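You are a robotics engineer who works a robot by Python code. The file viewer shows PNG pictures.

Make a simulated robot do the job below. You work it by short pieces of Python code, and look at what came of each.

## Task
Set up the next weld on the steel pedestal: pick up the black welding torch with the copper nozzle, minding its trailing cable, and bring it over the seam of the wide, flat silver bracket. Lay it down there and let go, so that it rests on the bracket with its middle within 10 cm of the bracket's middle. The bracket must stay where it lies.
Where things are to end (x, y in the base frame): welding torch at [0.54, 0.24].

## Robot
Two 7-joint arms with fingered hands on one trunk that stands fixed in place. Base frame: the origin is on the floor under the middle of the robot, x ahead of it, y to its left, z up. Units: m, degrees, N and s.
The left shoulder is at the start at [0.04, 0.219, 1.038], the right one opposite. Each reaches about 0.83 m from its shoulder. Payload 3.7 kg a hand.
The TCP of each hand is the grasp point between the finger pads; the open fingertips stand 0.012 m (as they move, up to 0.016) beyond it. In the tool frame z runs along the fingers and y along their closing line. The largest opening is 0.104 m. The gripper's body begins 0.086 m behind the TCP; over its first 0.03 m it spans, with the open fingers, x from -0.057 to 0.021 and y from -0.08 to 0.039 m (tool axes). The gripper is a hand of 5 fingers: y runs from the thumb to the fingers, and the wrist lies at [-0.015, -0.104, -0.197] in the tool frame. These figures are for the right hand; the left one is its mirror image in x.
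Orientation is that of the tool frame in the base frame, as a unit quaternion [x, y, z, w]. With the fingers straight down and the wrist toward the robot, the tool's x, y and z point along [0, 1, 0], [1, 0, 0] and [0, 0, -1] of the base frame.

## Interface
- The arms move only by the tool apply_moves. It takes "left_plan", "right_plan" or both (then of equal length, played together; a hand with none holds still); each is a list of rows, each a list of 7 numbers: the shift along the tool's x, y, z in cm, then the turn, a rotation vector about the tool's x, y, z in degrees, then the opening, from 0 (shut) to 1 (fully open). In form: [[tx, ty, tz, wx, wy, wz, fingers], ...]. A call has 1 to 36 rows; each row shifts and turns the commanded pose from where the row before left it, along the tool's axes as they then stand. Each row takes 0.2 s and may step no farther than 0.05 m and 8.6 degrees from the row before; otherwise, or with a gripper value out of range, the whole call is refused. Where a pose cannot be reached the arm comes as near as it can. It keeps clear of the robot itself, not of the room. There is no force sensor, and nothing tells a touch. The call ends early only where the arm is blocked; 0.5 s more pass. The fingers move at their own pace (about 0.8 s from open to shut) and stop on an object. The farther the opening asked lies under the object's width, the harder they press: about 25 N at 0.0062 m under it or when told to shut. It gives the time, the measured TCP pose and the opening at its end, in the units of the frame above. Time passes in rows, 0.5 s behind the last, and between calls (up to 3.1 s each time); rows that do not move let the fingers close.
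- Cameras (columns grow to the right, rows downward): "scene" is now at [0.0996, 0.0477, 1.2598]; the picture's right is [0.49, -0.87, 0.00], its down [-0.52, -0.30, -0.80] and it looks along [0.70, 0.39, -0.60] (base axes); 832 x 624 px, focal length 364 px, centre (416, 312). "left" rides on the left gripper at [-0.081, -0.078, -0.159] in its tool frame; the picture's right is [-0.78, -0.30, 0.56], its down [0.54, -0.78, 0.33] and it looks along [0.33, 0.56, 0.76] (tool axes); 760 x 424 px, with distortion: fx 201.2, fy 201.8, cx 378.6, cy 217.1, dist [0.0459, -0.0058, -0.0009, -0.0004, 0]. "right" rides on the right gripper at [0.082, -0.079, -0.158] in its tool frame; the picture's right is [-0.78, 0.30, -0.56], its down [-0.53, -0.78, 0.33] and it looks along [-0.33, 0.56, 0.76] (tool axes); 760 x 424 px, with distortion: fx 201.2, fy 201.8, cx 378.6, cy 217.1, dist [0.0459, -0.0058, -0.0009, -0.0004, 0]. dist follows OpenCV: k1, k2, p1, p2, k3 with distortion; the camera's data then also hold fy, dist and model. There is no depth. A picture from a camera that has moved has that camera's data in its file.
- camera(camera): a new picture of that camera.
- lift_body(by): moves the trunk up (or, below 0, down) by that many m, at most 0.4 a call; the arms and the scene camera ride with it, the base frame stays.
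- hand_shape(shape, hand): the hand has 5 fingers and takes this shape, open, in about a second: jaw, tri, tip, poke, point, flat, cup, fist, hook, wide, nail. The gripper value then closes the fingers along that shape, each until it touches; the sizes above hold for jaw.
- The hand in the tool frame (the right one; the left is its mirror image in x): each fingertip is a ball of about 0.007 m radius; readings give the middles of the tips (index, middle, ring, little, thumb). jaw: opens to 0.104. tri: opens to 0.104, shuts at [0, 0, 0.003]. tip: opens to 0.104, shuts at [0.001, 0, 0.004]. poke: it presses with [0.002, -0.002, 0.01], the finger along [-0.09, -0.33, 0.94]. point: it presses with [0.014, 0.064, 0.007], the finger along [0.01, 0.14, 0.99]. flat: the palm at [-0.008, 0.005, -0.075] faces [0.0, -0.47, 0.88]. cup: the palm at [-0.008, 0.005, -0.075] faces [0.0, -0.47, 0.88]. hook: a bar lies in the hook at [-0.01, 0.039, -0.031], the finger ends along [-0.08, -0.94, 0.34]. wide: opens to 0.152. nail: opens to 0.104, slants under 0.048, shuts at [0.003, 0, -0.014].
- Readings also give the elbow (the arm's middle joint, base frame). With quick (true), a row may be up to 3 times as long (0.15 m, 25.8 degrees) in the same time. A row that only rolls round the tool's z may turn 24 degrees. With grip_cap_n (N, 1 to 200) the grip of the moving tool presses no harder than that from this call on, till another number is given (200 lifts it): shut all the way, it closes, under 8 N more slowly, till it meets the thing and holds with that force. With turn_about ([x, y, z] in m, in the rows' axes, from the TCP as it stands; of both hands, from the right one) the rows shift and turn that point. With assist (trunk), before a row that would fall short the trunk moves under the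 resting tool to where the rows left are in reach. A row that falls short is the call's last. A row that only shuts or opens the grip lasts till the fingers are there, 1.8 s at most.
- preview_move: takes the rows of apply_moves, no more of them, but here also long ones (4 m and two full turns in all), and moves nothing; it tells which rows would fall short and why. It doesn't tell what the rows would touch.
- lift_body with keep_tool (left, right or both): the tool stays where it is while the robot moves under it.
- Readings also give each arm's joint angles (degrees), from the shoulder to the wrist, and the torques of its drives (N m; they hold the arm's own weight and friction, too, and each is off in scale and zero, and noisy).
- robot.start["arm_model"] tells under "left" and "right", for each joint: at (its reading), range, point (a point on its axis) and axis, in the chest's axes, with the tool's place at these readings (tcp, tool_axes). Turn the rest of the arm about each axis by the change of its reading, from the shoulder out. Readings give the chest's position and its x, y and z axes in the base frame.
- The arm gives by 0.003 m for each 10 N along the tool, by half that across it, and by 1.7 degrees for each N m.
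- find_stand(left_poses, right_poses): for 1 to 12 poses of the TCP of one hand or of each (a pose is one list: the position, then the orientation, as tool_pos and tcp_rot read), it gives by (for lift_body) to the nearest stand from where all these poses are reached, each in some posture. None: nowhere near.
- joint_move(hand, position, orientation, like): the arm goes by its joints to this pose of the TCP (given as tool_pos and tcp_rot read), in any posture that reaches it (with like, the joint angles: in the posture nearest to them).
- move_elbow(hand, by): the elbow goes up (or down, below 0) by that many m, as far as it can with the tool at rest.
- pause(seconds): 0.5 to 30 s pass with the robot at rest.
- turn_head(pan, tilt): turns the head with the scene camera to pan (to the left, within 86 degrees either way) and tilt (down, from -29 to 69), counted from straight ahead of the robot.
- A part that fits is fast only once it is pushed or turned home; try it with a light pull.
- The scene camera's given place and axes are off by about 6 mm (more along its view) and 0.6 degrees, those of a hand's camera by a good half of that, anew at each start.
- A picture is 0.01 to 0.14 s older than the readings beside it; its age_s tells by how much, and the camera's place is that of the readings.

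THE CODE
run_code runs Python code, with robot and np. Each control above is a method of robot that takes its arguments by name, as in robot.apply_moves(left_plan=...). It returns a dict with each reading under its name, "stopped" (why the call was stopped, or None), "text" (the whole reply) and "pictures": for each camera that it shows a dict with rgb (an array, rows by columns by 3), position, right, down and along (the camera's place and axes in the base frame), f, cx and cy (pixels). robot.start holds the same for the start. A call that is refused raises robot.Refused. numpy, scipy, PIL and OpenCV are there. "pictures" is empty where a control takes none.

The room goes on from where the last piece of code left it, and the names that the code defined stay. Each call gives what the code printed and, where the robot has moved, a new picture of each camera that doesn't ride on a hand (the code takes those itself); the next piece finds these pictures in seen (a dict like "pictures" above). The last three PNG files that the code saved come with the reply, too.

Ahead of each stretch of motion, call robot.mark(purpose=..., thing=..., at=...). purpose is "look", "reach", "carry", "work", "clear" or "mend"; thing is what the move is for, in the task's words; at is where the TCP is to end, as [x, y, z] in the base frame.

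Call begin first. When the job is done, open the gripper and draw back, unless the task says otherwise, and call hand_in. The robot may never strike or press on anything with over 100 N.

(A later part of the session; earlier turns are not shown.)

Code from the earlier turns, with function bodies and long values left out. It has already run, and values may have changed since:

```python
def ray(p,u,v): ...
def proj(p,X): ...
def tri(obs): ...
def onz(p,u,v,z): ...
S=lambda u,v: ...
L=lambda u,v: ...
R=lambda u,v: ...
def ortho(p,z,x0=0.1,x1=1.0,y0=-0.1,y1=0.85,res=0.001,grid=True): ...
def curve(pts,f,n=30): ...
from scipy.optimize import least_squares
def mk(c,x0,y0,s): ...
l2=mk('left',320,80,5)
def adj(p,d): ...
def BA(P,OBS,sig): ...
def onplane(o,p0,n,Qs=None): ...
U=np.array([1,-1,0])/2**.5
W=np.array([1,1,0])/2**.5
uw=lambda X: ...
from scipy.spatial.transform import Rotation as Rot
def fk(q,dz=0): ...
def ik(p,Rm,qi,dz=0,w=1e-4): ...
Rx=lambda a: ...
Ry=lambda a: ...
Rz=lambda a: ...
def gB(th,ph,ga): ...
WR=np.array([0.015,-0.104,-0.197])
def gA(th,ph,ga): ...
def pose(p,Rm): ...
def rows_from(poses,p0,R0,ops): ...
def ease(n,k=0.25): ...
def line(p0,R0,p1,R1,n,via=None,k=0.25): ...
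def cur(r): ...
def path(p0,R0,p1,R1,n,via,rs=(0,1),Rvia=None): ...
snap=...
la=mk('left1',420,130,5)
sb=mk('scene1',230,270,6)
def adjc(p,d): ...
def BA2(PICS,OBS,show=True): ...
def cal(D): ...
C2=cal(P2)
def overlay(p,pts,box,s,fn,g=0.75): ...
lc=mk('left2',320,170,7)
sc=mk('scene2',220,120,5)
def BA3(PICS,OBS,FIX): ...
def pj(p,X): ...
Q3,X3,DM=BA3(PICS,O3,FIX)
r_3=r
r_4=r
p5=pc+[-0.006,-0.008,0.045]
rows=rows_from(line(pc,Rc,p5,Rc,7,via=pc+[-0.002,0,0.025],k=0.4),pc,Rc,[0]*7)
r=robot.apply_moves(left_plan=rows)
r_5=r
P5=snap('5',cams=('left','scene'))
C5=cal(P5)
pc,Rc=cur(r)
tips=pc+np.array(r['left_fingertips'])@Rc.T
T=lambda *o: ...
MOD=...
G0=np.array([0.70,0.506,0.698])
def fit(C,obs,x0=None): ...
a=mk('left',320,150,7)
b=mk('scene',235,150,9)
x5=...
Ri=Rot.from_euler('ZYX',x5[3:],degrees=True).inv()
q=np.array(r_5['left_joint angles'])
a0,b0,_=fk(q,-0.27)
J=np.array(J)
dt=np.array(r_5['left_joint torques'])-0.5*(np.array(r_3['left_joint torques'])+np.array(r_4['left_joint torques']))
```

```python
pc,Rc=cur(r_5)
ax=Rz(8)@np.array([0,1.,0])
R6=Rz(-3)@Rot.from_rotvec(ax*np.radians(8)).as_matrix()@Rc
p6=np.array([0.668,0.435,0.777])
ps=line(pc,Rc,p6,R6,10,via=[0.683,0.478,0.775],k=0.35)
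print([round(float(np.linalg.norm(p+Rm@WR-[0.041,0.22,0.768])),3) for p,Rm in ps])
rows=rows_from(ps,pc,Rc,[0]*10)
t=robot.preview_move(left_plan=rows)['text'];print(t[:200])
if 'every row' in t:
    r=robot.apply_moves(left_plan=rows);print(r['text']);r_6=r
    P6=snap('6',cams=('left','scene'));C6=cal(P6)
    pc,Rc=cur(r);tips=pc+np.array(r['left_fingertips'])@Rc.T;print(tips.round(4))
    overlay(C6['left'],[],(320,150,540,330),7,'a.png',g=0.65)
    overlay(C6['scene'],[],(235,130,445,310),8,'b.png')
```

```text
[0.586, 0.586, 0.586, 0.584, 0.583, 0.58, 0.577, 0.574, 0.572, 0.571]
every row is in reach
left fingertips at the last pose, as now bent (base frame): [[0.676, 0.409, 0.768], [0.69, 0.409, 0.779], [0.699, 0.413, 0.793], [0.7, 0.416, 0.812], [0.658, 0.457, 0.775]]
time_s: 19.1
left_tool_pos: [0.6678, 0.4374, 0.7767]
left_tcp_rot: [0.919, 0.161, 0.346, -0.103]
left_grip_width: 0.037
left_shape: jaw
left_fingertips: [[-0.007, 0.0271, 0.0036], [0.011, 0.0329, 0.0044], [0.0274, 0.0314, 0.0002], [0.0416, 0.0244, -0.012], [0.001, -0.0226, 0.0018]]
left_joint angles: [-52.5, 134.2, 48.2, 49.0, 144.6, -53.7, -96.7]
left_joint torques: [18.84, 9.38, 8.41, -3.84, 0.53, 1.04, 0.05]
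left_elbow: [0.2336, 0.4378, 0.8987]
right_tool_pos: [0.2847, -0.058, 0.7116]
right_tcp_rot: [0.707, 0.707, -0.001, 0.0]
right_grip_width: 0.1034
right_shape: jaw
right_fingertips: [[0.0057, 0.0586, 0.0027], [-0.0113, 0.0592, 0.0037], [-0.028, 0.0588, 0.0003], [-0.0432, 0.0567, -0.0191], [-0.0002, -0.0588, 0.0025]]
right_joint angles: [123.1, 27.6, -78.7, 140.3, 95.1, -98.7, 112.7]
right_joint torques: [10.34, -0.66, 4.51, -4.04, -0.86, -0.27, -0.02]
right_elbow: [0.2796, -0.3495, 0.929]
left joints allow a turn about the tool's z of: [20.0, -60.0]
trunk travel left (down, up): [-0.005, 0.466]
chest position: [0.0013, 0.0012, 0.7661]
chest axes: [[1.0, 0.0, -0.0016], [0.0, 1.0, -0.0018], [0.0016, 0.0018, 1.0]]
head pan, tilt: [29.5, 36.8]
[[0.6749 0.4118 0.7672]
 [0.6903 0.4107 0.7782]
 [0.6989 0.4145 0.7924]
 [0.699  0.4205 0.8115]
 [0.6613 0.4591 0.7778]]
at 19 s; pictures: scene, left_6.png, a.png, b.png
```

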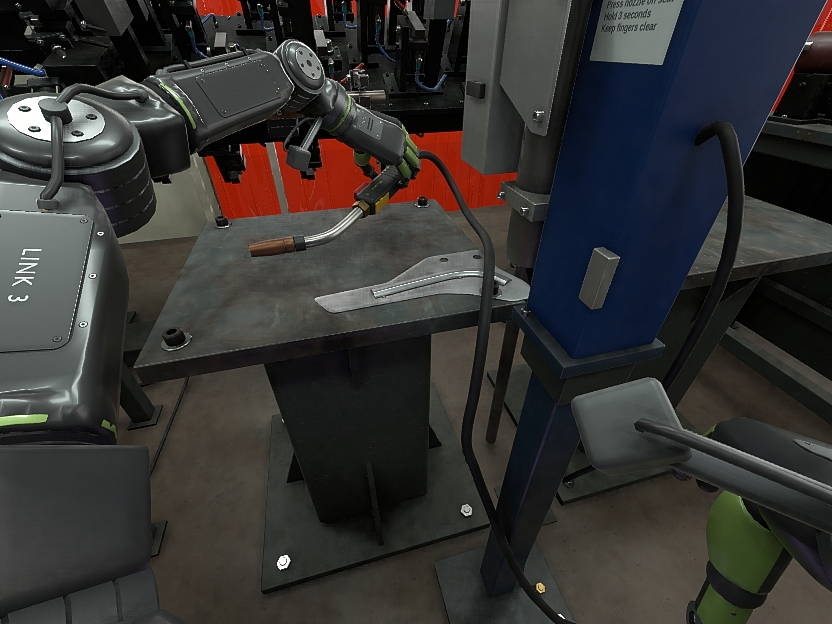

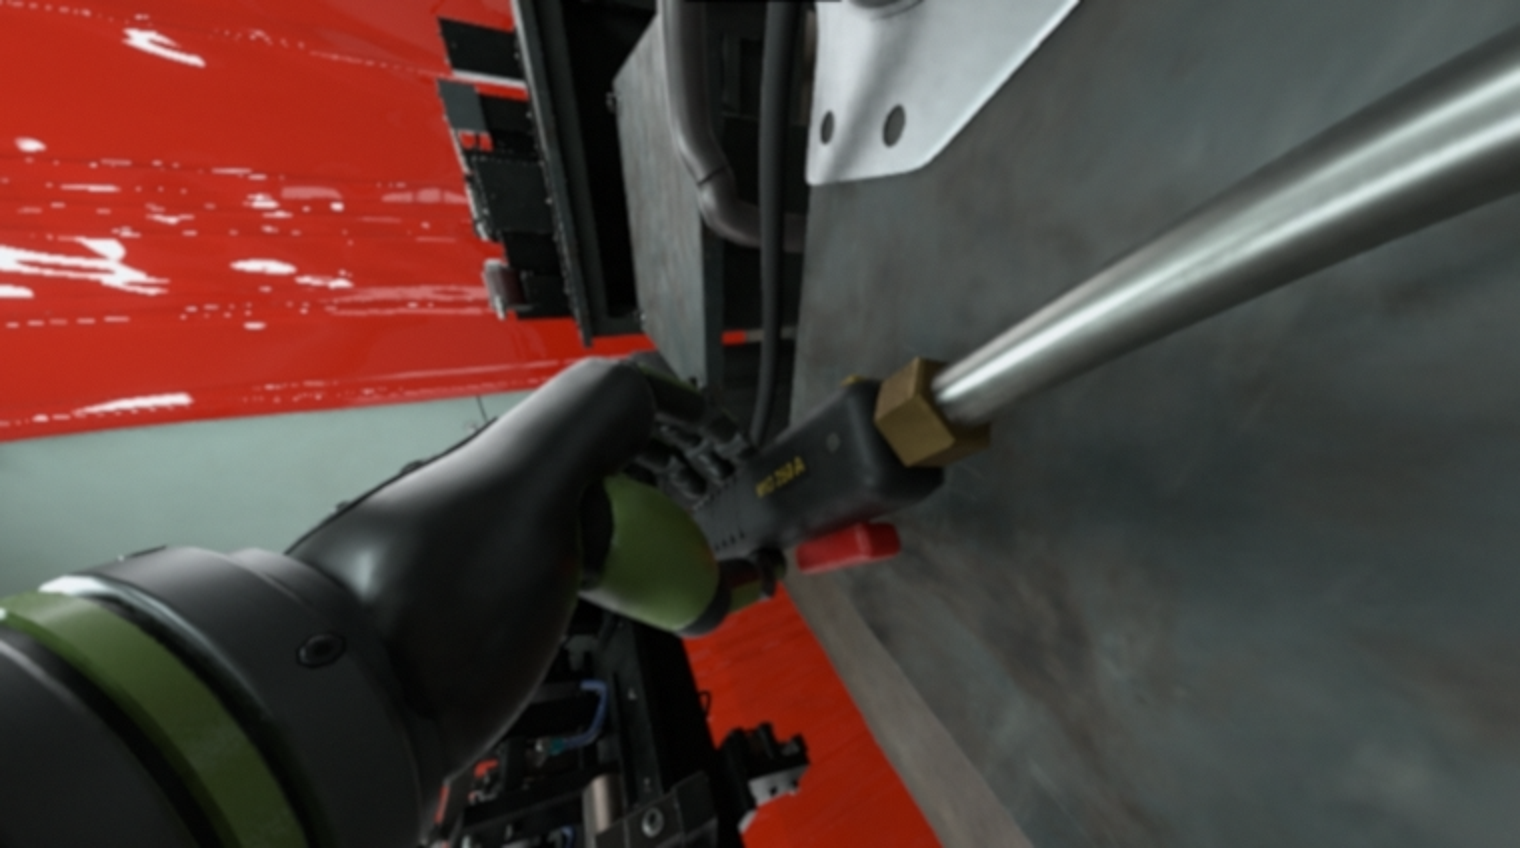

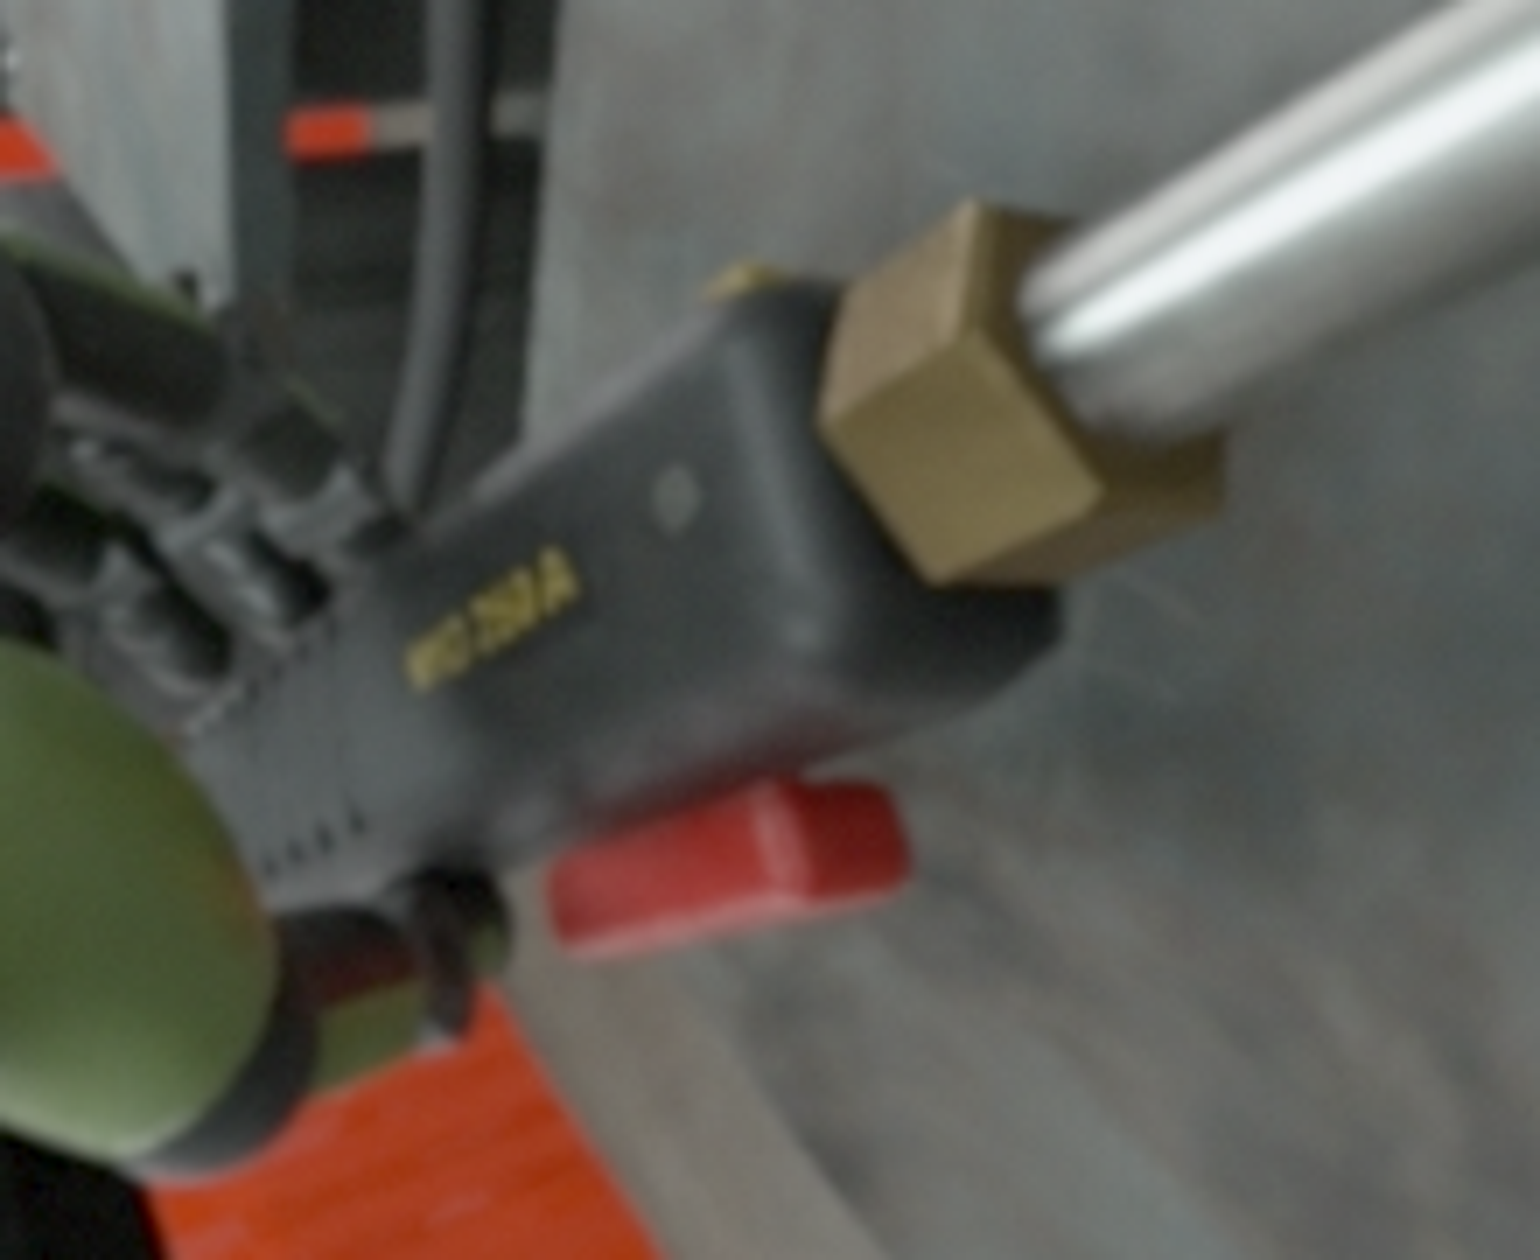

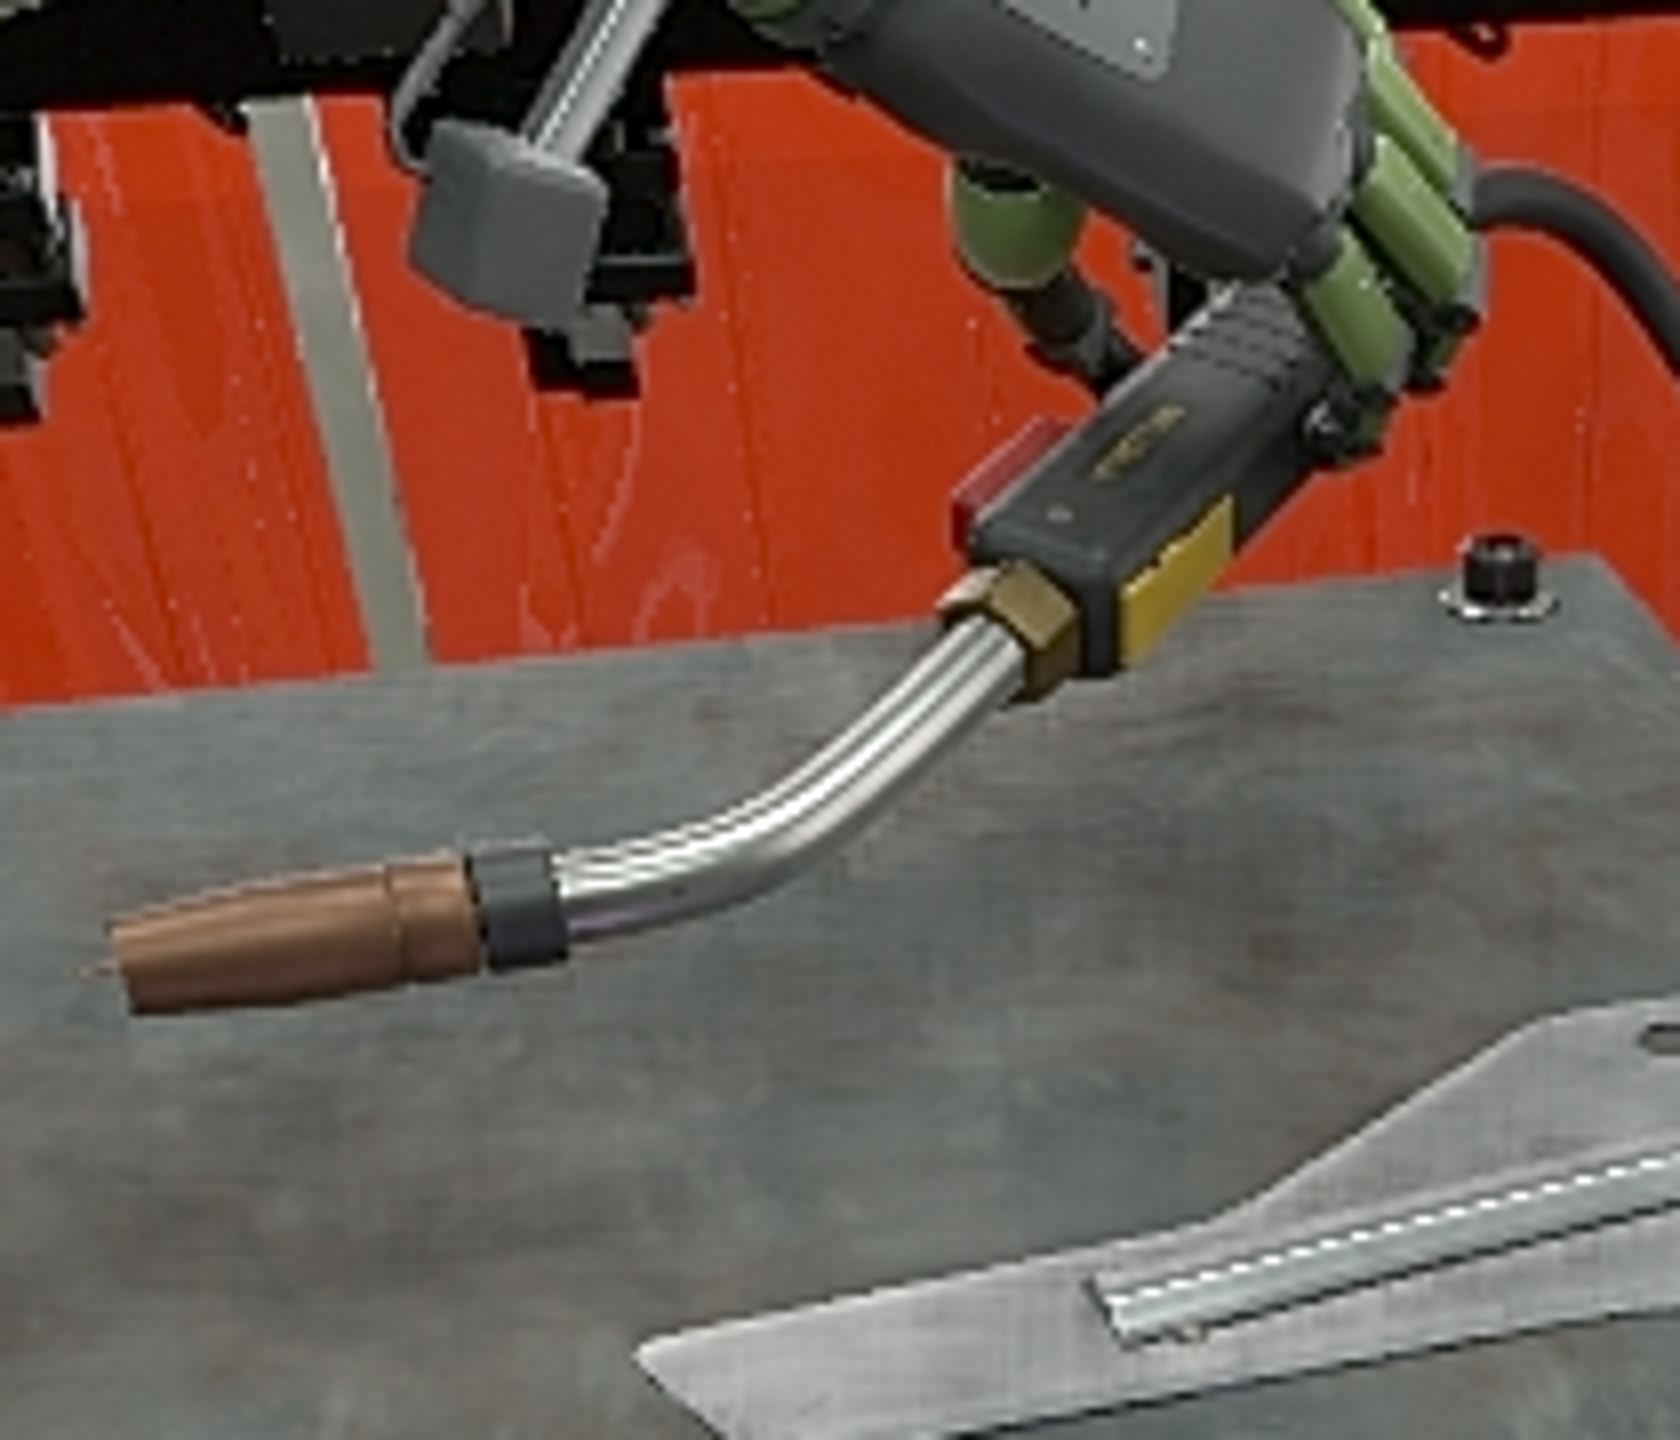

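```python
a=mk('left',320,150,7);b=mk('scene',235,130,8)
x6,F6=fit(C6,[('screw',a(675,497)),('textA',a(567,570)),('textM',a(415,672)),('nut',a(968,335)),('yf',a(748,272)),('trig rear out',a(570,950)),
  ('tip',b(120,968)),('nozbase',b(474,912)),('screw',b(1060,514)),('yf',b(1122,590)),('yr',b(1228,496)),('textM',b(1174,410))],x5)
Rt=Rot.from_euler('ZYX',x6[3:],degrees=True)
print('tips in torch frame',(Rt.inv().apply(tips-x6[:3])+G0).round(4))
print('tcp in torch frame',(Rt.inv().apply(pc-x6[:3])+G0).round(4))
print('bracket', [(k,(pj(C6['scene'],X3[k])).round(1)) for k in['brk c1','hole']], b(636,1353))
# cable in 3D: left & scene
cs=curve([(424,154),(440,163),(452,185),(465,210),(482,232),(489,255),(489,290),(484,330),(476,380),(468,440)],lambda u,v:(C6['scene'],u,v),20)
for u,v in[(757,440),(767,380),(771,300),(771,220),(772,140),(776,70),(783,5)]:
    print(min((tri([(C6['left'],u/2,v/2),o]) for o in cs),key=lambda r:r[1][0]))
ortho(C2['scene'],0.684,x0=0.3,x1=0.8,y0=0.05,y1=0.55,res=0.0005).save('a.png')
```

```text
grasp pt [0.6675 0.4367 0.7693] yaw,pitch,roll [ 5.9 -8.9  9.3] res [0.6 1.8 0.2 0.8 1.8 0.8 1.1 0.5 0.3 0.7 0.3 0.9]
   tip [0.3919 0.4883 0.7419]
   nozbase [0.4402 0.4538 0.7408]
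   handle front [0.581  0.4277 0.7557]
   tail [0.7924 0.4486 0.7888]
   bbox mid [0.5895 0.4623 0.7631]
tips in torch frame [[0.7045 0.4804 0.6994]
 [0.7212 0.4791 0.7082]
 [0.7322 0.484  0.7202]
 [0.7359 0.4929 0.7377]
 [0.6975 0.5301 0.7032]]
tcp in torch frame [0.7015 0.5079 0.7051]
bracket [('brk c1', array([314.2, 298.9])), ('hole', array([443.2, 259.5]))] ('scene', 314.0625, 298.6875)
(array([0.8473, 0.3659, 0.691 ]), [0.0001, 0.0001])
(array([0.7974, 0.3246, 0.6862]), [0.0002, 0.0002])
(array([0.739 , 0.2823, 0.6924]), [0.0, 0.0])
(array([0.6913, 0.2531, 0.702 ]), [0.0002, 0.0002])
(array([0.6518, 0.2353, 0.7113]), [0.0002, 0.0002])
(array([0.6254, 0.2234, 0.7164]), [0.0003, 0.0003])
(array([0.6058, 0.213 , 0.7175]), [0.0003, 0.0003])
at 19 s; pictures: a.png
```

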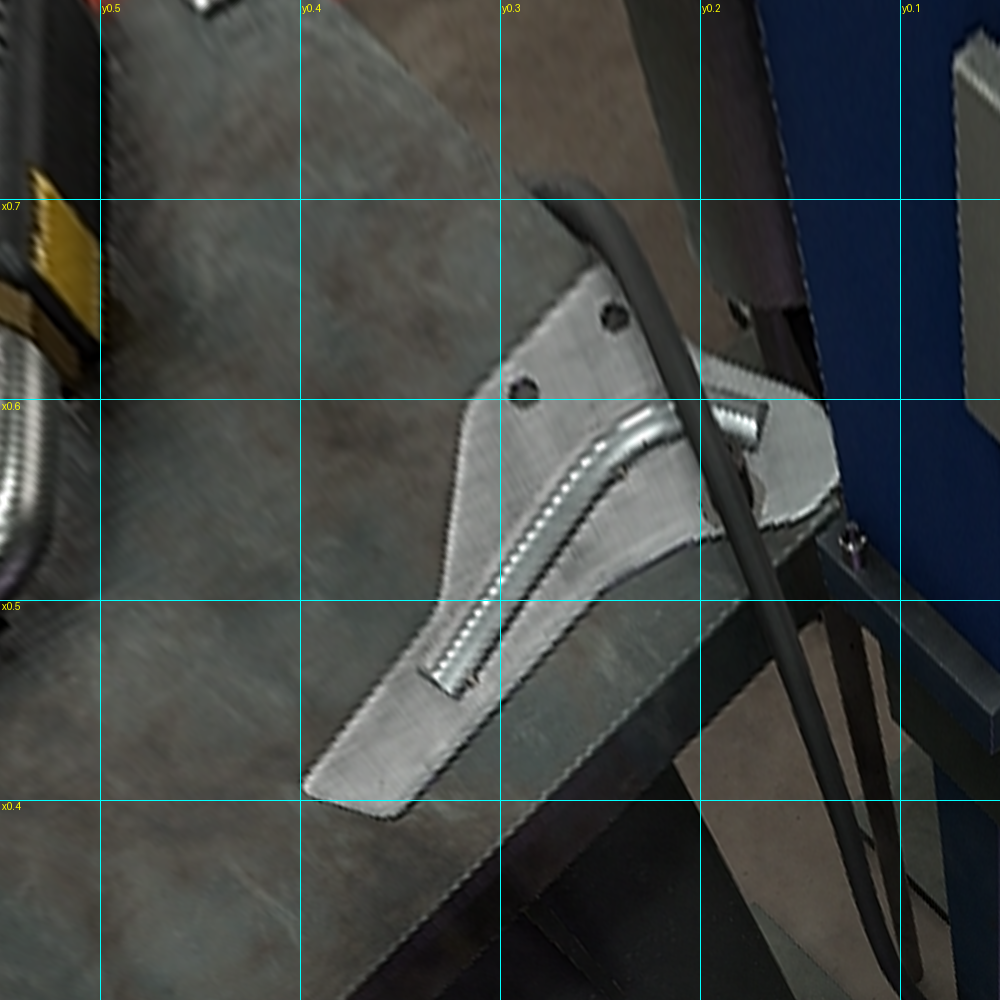

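```python
SPH=[((0.015,-0.104,-0.197),0.062),((0.015,-0.071,-0.153),0.048),((0.015,-0.04,-0.115),0.043),((0.035,0,-0.09),0.03),((0,0,-0.09),0.03),((0.045,0.03,-0.07),0.02),((-0.005,0.035,-0.06),0.02),((0.045,0.058,-0.04),0.016),((0.0,0.06,-0.03),0.016),((-0.085,-0.085,-0.168),0.026),((0.0,-0.06,-0.06),0.025)]
BOX=[(np.array([0.195,0.30,0.86]),np.array([0.36,0.537,1.12])),(np.array([0.212,0.29,0.74]),np.array([0.36,0.48,0.86]))]
def dbox(X):
    y=np.array([X@U,X@W,X[2]]);return min(np.linalg.norm(np.maximum(0,np.maximum(lo-y,y-hi))) for lo,hi in BOX)
def clear(p,Rm):
    d=[dbox(p+Rm@np.array(c))-rr for c,rr in SPH];i=int(np.argmin(d));return round(d[i],3),i
HF=np.array([0.612,0.506,0.698])
def tcp_for(x,pc,Rc,hf,ypr):
    Rn=Rot.from_euler('ZYX',x[3:],degrees=True).as_matrix();Rt=Rot.from_euler('ZYX',ypr,degrees=True).as_matrix()
    hf_now=x[:3]+Rn@(HF-G0);D=Rt@Rn.T
    return np.array(hf)+D@(pc-hf_now),D@Rc
pc,Rc=cur(r_6);qn=np.array(r_6['left_joint angles'])
for hf,yaw in[((0.535,0.275),-12),((0.535,0.275),-18),((0.535,0.275),-5),((0.54,0.265),-12)]:
    ph,Rh=tcp_for(x6,pc,Rc,[*hf,0.742],[yaw,-1,0]);pd,Rd=tcp_for(x6,pc,Rc,[*hf,0.705],[yaw,-1,0])
    ps=line(pc,Rc,ph,Rh,14,via=[0.655,0.35,0.78],k=0.35)
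    rows=rows_from(ps+line(ph,Rh,pd,Rd,4),pc,Rc,[0]*18)
    q,e,ea=ik(pd,Rd,qn,-0.27,w=1e-3)
    print(hf,yaw,'tcp',ph.round(3),'wrist',(ph+Rh@WR).round(3),'clear path',min(clear(*s) for s in ps),'down',clear(pd,Rd),q.round(),robot.preview_move(left_plan=rows)['text'].split('\n')[0][:150])
```

```text
(0.535, 0.275) -12 tcp [0.623 0.258 0.751] wrist [0.526 0.365 0.921] clear path (np.float64(0.032), 4) down (np.float64(0.048), 2) [-56. 134.  53.  71. 151. -50. -95.] every row is in reach
(0.535, 0.275) -18 tcp [0.621 0.249 0.751] wrist [0.535 0.365 0.921] clear path (np.float64(0.029), 4) down (np.float64(0.047), 2) [ -59.  135.   56.   67.  154.  -56. -101.] every row is in reach
(0.535, 0.275) -5 tcp [0.624 0.269 0.751] wrist [0.515 0.363 0.921] clear path (np.float64(0.036), 4) down (np.float64(0.048), 1) [-53. 134.  49.  74. 148. -44. -87.] every row is in reach
(0.54, 0.265) -12 tcp [0.628 0.248 0.751] wrist [0.531 0.355 0.921] clear path (np.float64(0.029), 4) down (np.float64(0.041), 1) [-57. 136.  53.  70. 152. -50. -94.] every row is in reach
at 19 s; pictures: scene
```

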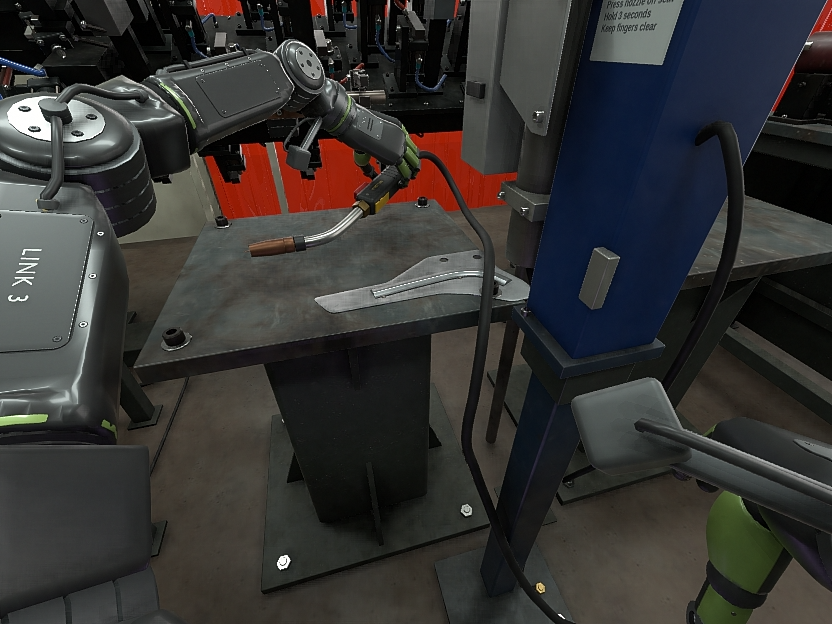

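```python
ph,Rh=tcp_for(x6,pc,Rc,[0.53,0.28,0.746],[-12,-1,0])
ps=line(pc,Rc,ph,Rh,15,via=[0.655,0.35,0.78],k=0.35)
print(ph.round(3),min(clear(*s) for s in ps))
robot.mark(purpose='carry',thing='welding torch',at=[float(ph[0]),float(ph[1]),0.71])
r=robot.apply_moves(left_plan=rows_from(ps,pc,Rc,[0]*15));print(r['text']);r_7=r
P7=snap('7',cams=('left','scene'));C7=cal(P7)
pc,Rc=cur(r);tips=pc+np.array(r['left_fingertips'])@Rc.T;print(tips.round(4),clear(pc,Rc))
overlay(C7['left'],[],(320,150,540,330),7,'a.png',g=0.65)
overlay(C7['scene'],[],(280,150,560,350),6,'b.png')
```

```text
[0.618 0.263 0.755] (np.float64(0.03), 4)
time_s: 22.7
left_tool_pos: [0.6167, 0.264, 0.7555]
left_tcp_rot: [0.961, 0.029, 0.273, 0.013]
left_grip_width: 0.0343
left_shape: jaw
left_fingertips: [[-0.0072, 0.0254, 0.0045], [0.0118, 0.0299, 0.0045], [0.0266, 0.0294, 0.0001], [0.0416, 0.0244, -0.012], [0.0012, -0.0227, 0.0039]]
left_joint angles: [-52.6, 135.1, 54.8, 68.1, 149.7, -55.9, -91.1]
left_joint torques: [16.5, 7.46, 10.62, -2.83, 1.03, 0.55, 0.04]
left_elbow: [0.2334, 0.4326, 0.898]
right_tool_pos: [0.2845, -0.0581, 0.7116]
right_tcp_rot: [0.707, 0.707, -0.001, 0.0]
right_grip_width: 0.1034
right_shape: jaw
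right_fingertips: [[0.0057, 0.0586, 0.0027], [-0.0113, 0.0592, 0.0037], [-0.028, 0.0588, 0.0003], [-0.0432, 0.0567, -0.0191], [-0.0002, -0.0588, 0.0025]]
right_joint angles: [123.1, 27.5, -78.7, 140.2, 95.1, -98.7, 112.7]
right_joint torques: [10.43, -0.31, 4.66, -4.02, -0.84, -0.24, -0.02]
right_elbow: [0.2811, -0.346, 0.9276]
left joints allow a turn about the tool's z of: [30.0, -60.0]
trunk travel left (down, up): [-0.005, 0.466]
chest position: [0.001, 0.0009, 0.7661]
chest axes: [[1.0, 0.0, -0.0013], [0.0, 1.0, -0.0015], [0.0013, 0.0015, 1.0]]
head pan, tilt: [29.5, 36.8]
[[0.6142 0.2382 0.7489]
 [0.6305 0.2349 0.7591]
 [0.6408 0.2363 0.7706]
 [0.6469 0.2424 0.7885]
 [0.6187 0.2867 0.7519]] (np.float64(0.03), 4)
at 23 s; pictures: scene, left_7.png, a.png, b.png
```

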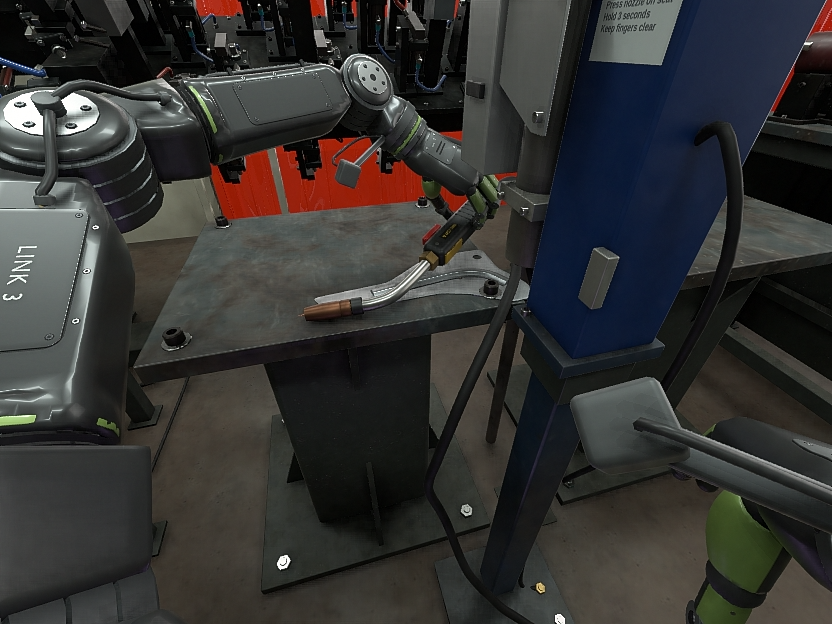

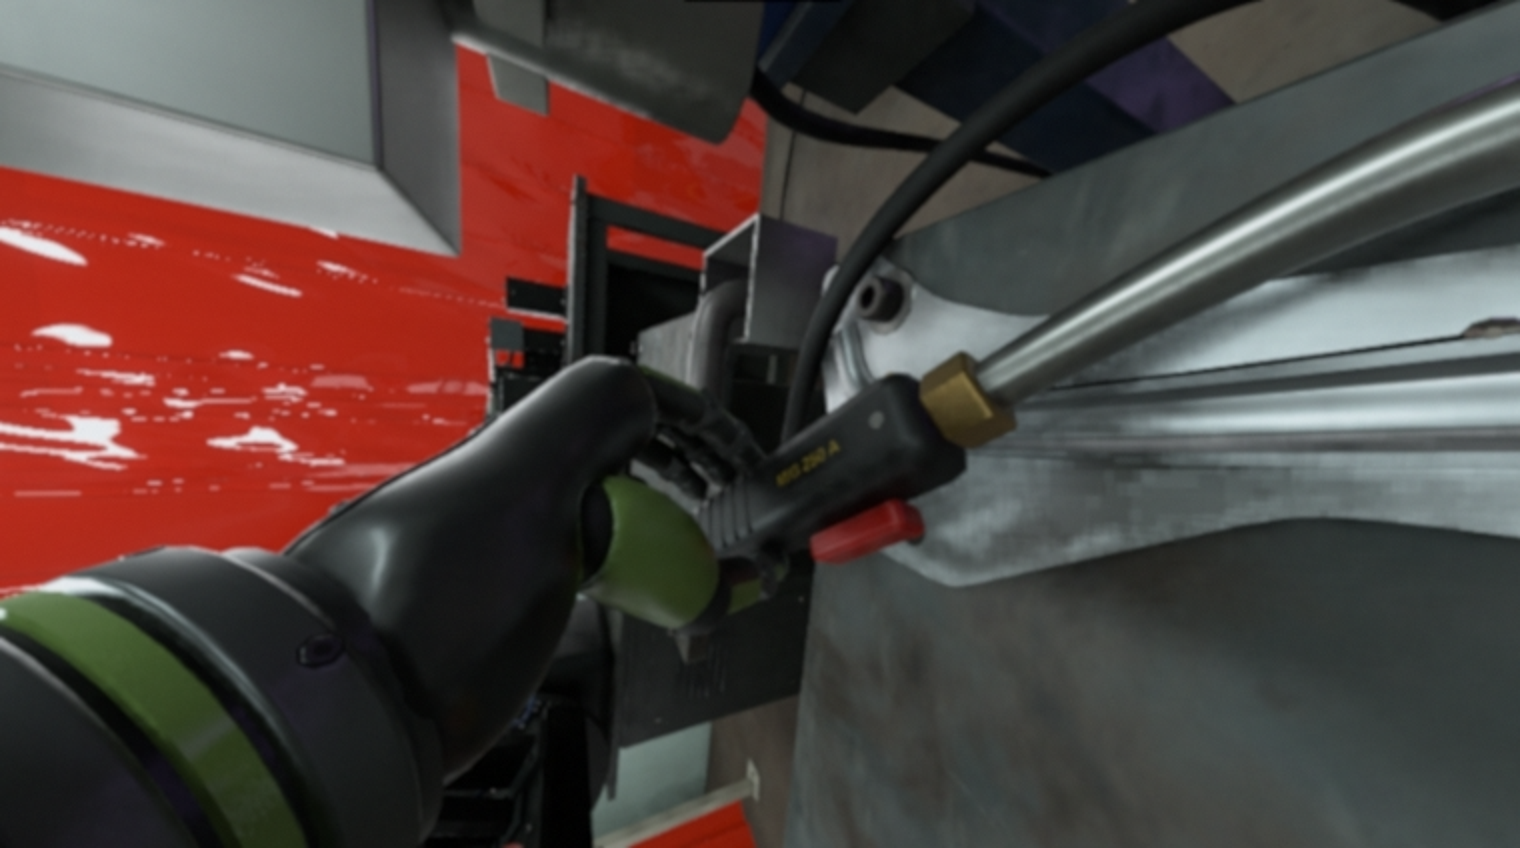

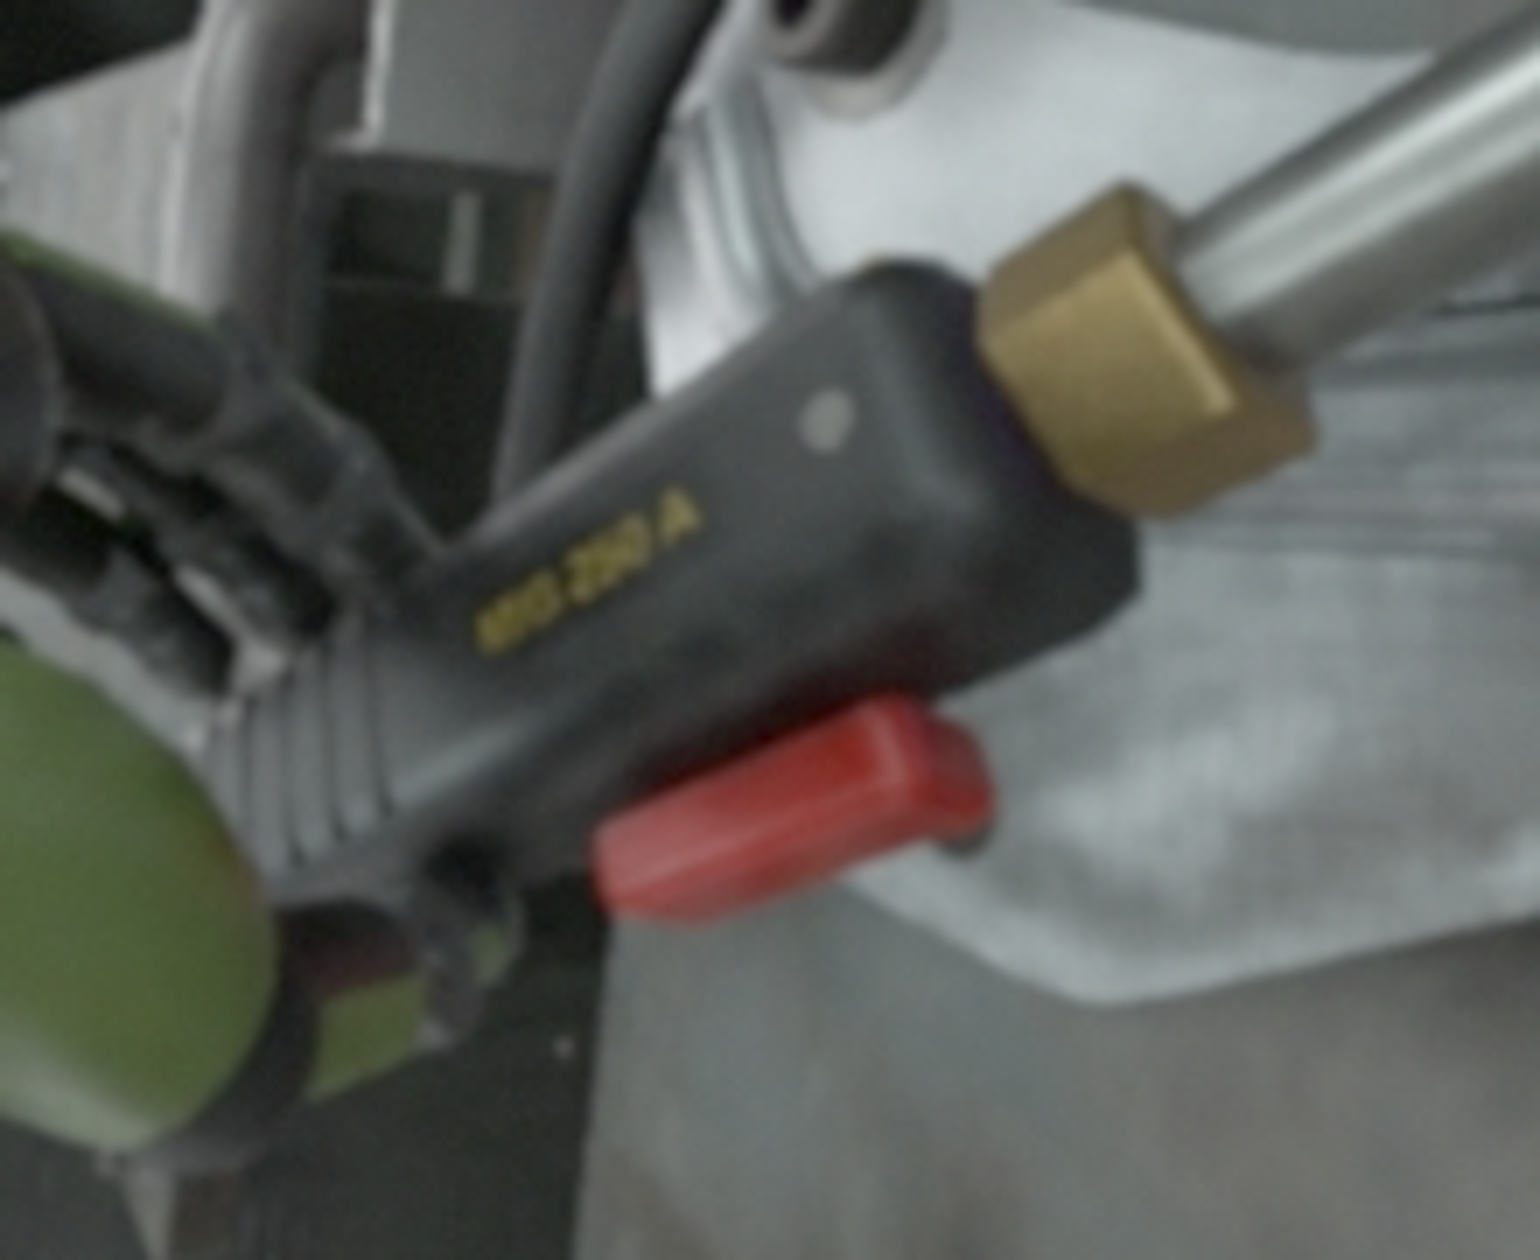

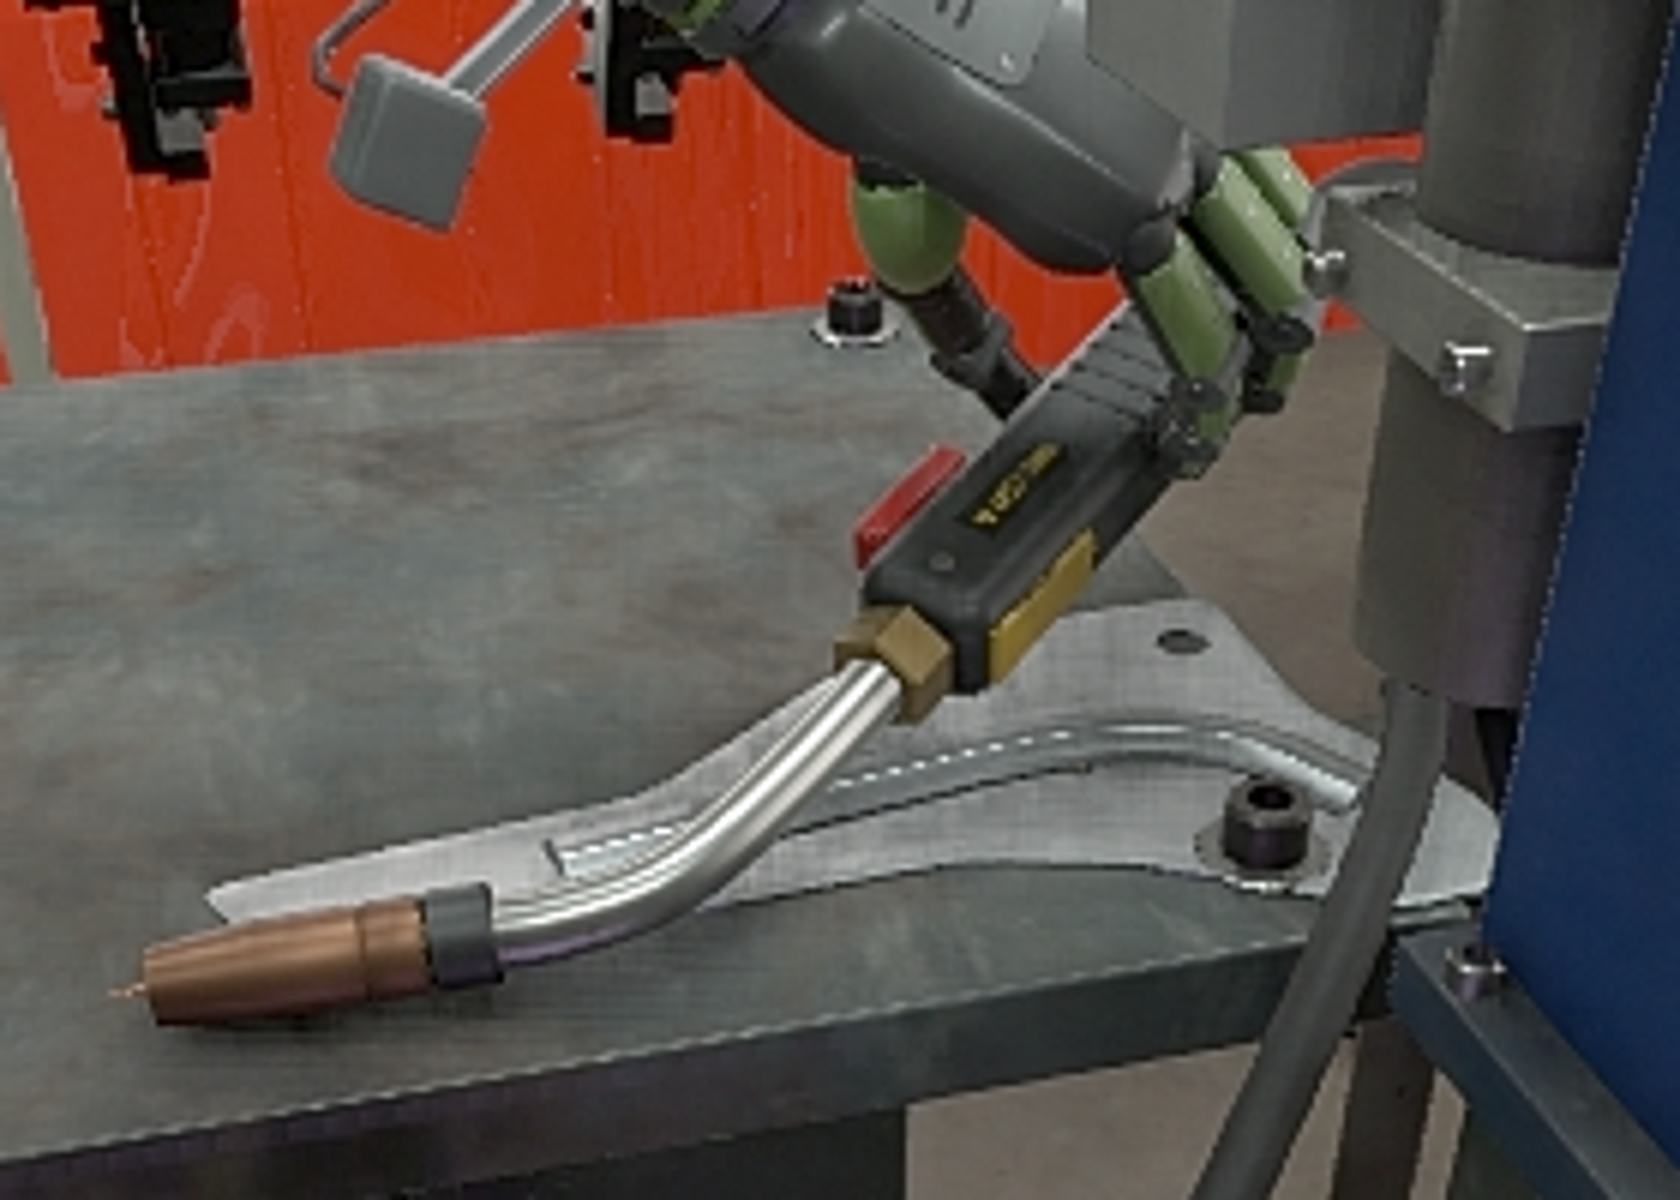

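```python
a=mk('left',320,150,7);b=mk('scene',280,150,6)
x7,F7=fit(C7,[('screw',a(828,421)),('textA',a(692,507)),('textM',a(483,632)),('nut',a(1132,243)),
  ('tip',b(150,985)),('nozbase',b(426,940)),('screw',b(942,562)),('yf',b(990,630)),('yr',b(1087,533)),('textM',b(1047,450)),('textA',b(982,520))],x6)
Rt=Rot.from_euler('ZYX',x7[3:],degrees=True)
print('tips in torch frame',(Rt.inv().apply(tips-x7[:3])+G0).round(4))
print('tcp in torch frame',(Rt.inv().apply(pc-x7[:3])+G0).round(4))
print('bracket', [(k,(pj(C7['scene'],X3[k])).round(1)) for k in['brk c1','hole2']], b(205,897),b(1183,641))
for k,X in[('bend',[0.512,0.514,0.698]),('handle rear',[0.772,0.506,0.698])]: print(k,F7(X).round(4))
```

```text
grasp pt [0.6179 0.2635 0.7441] yaw,pitch,roll [ -4.9 -13.    8.1] res [1.3 1.6 1.6 0.7 0.3 0.6 0.4 0.7 0.5 1.4 0.9]
   tip [0.36   0.3659 0.696 ]
   nozbase [0.4007 0.3228 0.6989]
   handle front [0.5325 0.2708 0.7243]
   tail [0.7412 0.2519 0.7726]
   bbox mid [0.5469 0.3034 0.7319]
tips in torch frame [[0.6995 0.4814 0.7066]
 [0.718  0.4804 0.7129]
 [0.7304 0.484  0.7215]
 [0.7399 0.4927 0.7366]
 [0.7005 0.53   0.7025]]
tcp in torch frame [0.7013 0.508  0.7092]
bracket [('brk c1', array([314.2, 299. ])), ('hole2', array([476.3, 256.5]))] ('scene', 313.75, 299.08333333333337) ('scene', 476.75, 256.4166666666667)
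bend [0.4359 0.2871 0.7029]
handle rear [0.6878 0.2575 0.7603]
at 23 s; pictures: none, as the robot has not moved
```

```python
pc,Rc=cur(r_7)
pd,Rd=tcp_for(x7,pc,Rc,[0.531,0.263,0.7035],[-7.5,0.5,1.5])
ps=line(pc,Rc,pd,Rd,10,k=0.45)
Rn=Rot.from_euler('ZYX',x7[3:],degrees=True).as_matrix()
loc=lambda X:Rc.T@(x7[:3]+Rn@(np.array(X)-G0)-pc)
print('tcp',pd.round(4),'clear',min(clear(*s) for s in ps),'tool y',Rd[:,1].round(2))
print('tip path',[(p+Rm@loc(MOD['tip'])).round(3).tolist() for p,Rm in ps[::3]])
print('mid',(pd+Rd@loc([0.625,0.54,0.698])).round(3),'tips',(pd+np.array(r_7['left_fingertips'])@Rd.T).round(3))
rows=rows_from(ps,pc,Rc,[0]*10)
t=robot.preview_move(left_plan=rows)['text'];print(t[:200])
if 'every row' in t and min(clear(*s) for s in ps)[0]>0.02:
    robot.mark(purpose='carry',thing='welding torch',at=[float(v) for v in pd])
    r=robot.apply_moves(left_plan=rows);print(r['text']);r_8=r
    P8=snap('8',cams=('left','scene'));C8=cal(P8)
    pc,Rc=cur(r);tips=pc+np.array(r['left_fingertips'])@Rc.T;print(tips.round(4),clear(pc,Rc))
    overlay(C8['left'],[],(320,150,540,330),7,'a.png',g=0.65)
    overlay(C8['scene'],[],(280,150,560,350),6,'b.png')
```

```text
tcp [0.6199 0.253  0.714 ] clear (np.float64(0.031), 4) tool y [ 0.01 -0.99  0.12]
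tip path [[0.36, 0.366, 0.696], [0.359, 0.366, 0.7], [0.36, 0.366, 0.706], [0.361, 0.367, 0.709]]
mid [0.548 0.295 0.704] tips [[0.615 0.227 0.711]
 [0.633 0.223 0.717]
 [0.646 0.225 0.725]
 [0.656 0.232 0.741]
 [0.622 0.275 0.708]]
every row is in reach
left fingertips at the last pose, as now bent (base frame): [[0.616, 0.225, 0.71], [0.633, 0.221, 0.716], [0.647, 0.223, 0.725], [0.657, 0.23, 0.74], [0.622, 0.273, 0.708]]
time_s: 25.2
left_tool_pos: [0.62, 0.2528, 0.716]
left_tcp_rot: [0.986, 0.018, 0.154, 0.062]
left_grip_width: 0.0343
left_shape: jaw
left_fingertips: [[-0.0059, 0.0265, 0.0042], [0.0111, 0.0298, 0.0045], [0.0271, 0.028, -0.0013], [0.0416, 0.0244, -0.012], [-0.0006, -0.0223, 0.0033]]
left_joint angles: [-65.3, 142.0, 61.7, 50.0, 155.6, -71.9, -92.1]
left_joint torques: [14.19, 6.15, 6.06, 0.28, 0.91, -0.5, 0.13]
left_elbow: [0.282, 0.3992, 0.8715]
right_tool_pos: [0.2844, -0.0579, 0.7117]
right_tcp_rot: [0.707, 0.707, -0.001, 0.0]
right_grip_width: 0.1034
right_shape: jaw
right_fingertips: [[0.0057, 0.0586, 0.0027], [-0.0113, 0.0592, 0.0037], [-0.028, 0.0588, 0.0003], [-0.0432, 0.0567, -0.0191], [-0.0002, -0.0588, 0.0025]]
right_joint angles: [122.7, 27.4, -79.2, 140.7, 94.5, -98.5, 113.2]
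right_joint torques: [10.21, 0.22, 4.81, -3.74, -0.82, -0.23, -0.06]
right_elbow: [0.2828, -0.347, 0.9304]
left joints allow a turn about the tool's z of: [10.0, -70.0]
trunk travel left (down, up): [-0.005, 0.466]
chest position: [0.0009, 0.001, 0.7715]
chest axes: [[1.0, 0.0002, -0.0009], [-0.0002, 1.0, -0.0014], [0.0009, 0.0014, 1.0]]
head pan, tilt: [29.5, 36.8]
[[0.6161 0.2257 0.7136]
 [0.6324 0.2233 0.7189]
 [0.6459 0.2267 0.729 ]
 [0.6563 0.2323 0.743 ]
 [0.6201 0.2745 0.7099]] (np.float64(0.06), 4)
at 25 s; pictures: scene, left_8.png, a.png, b.png
```

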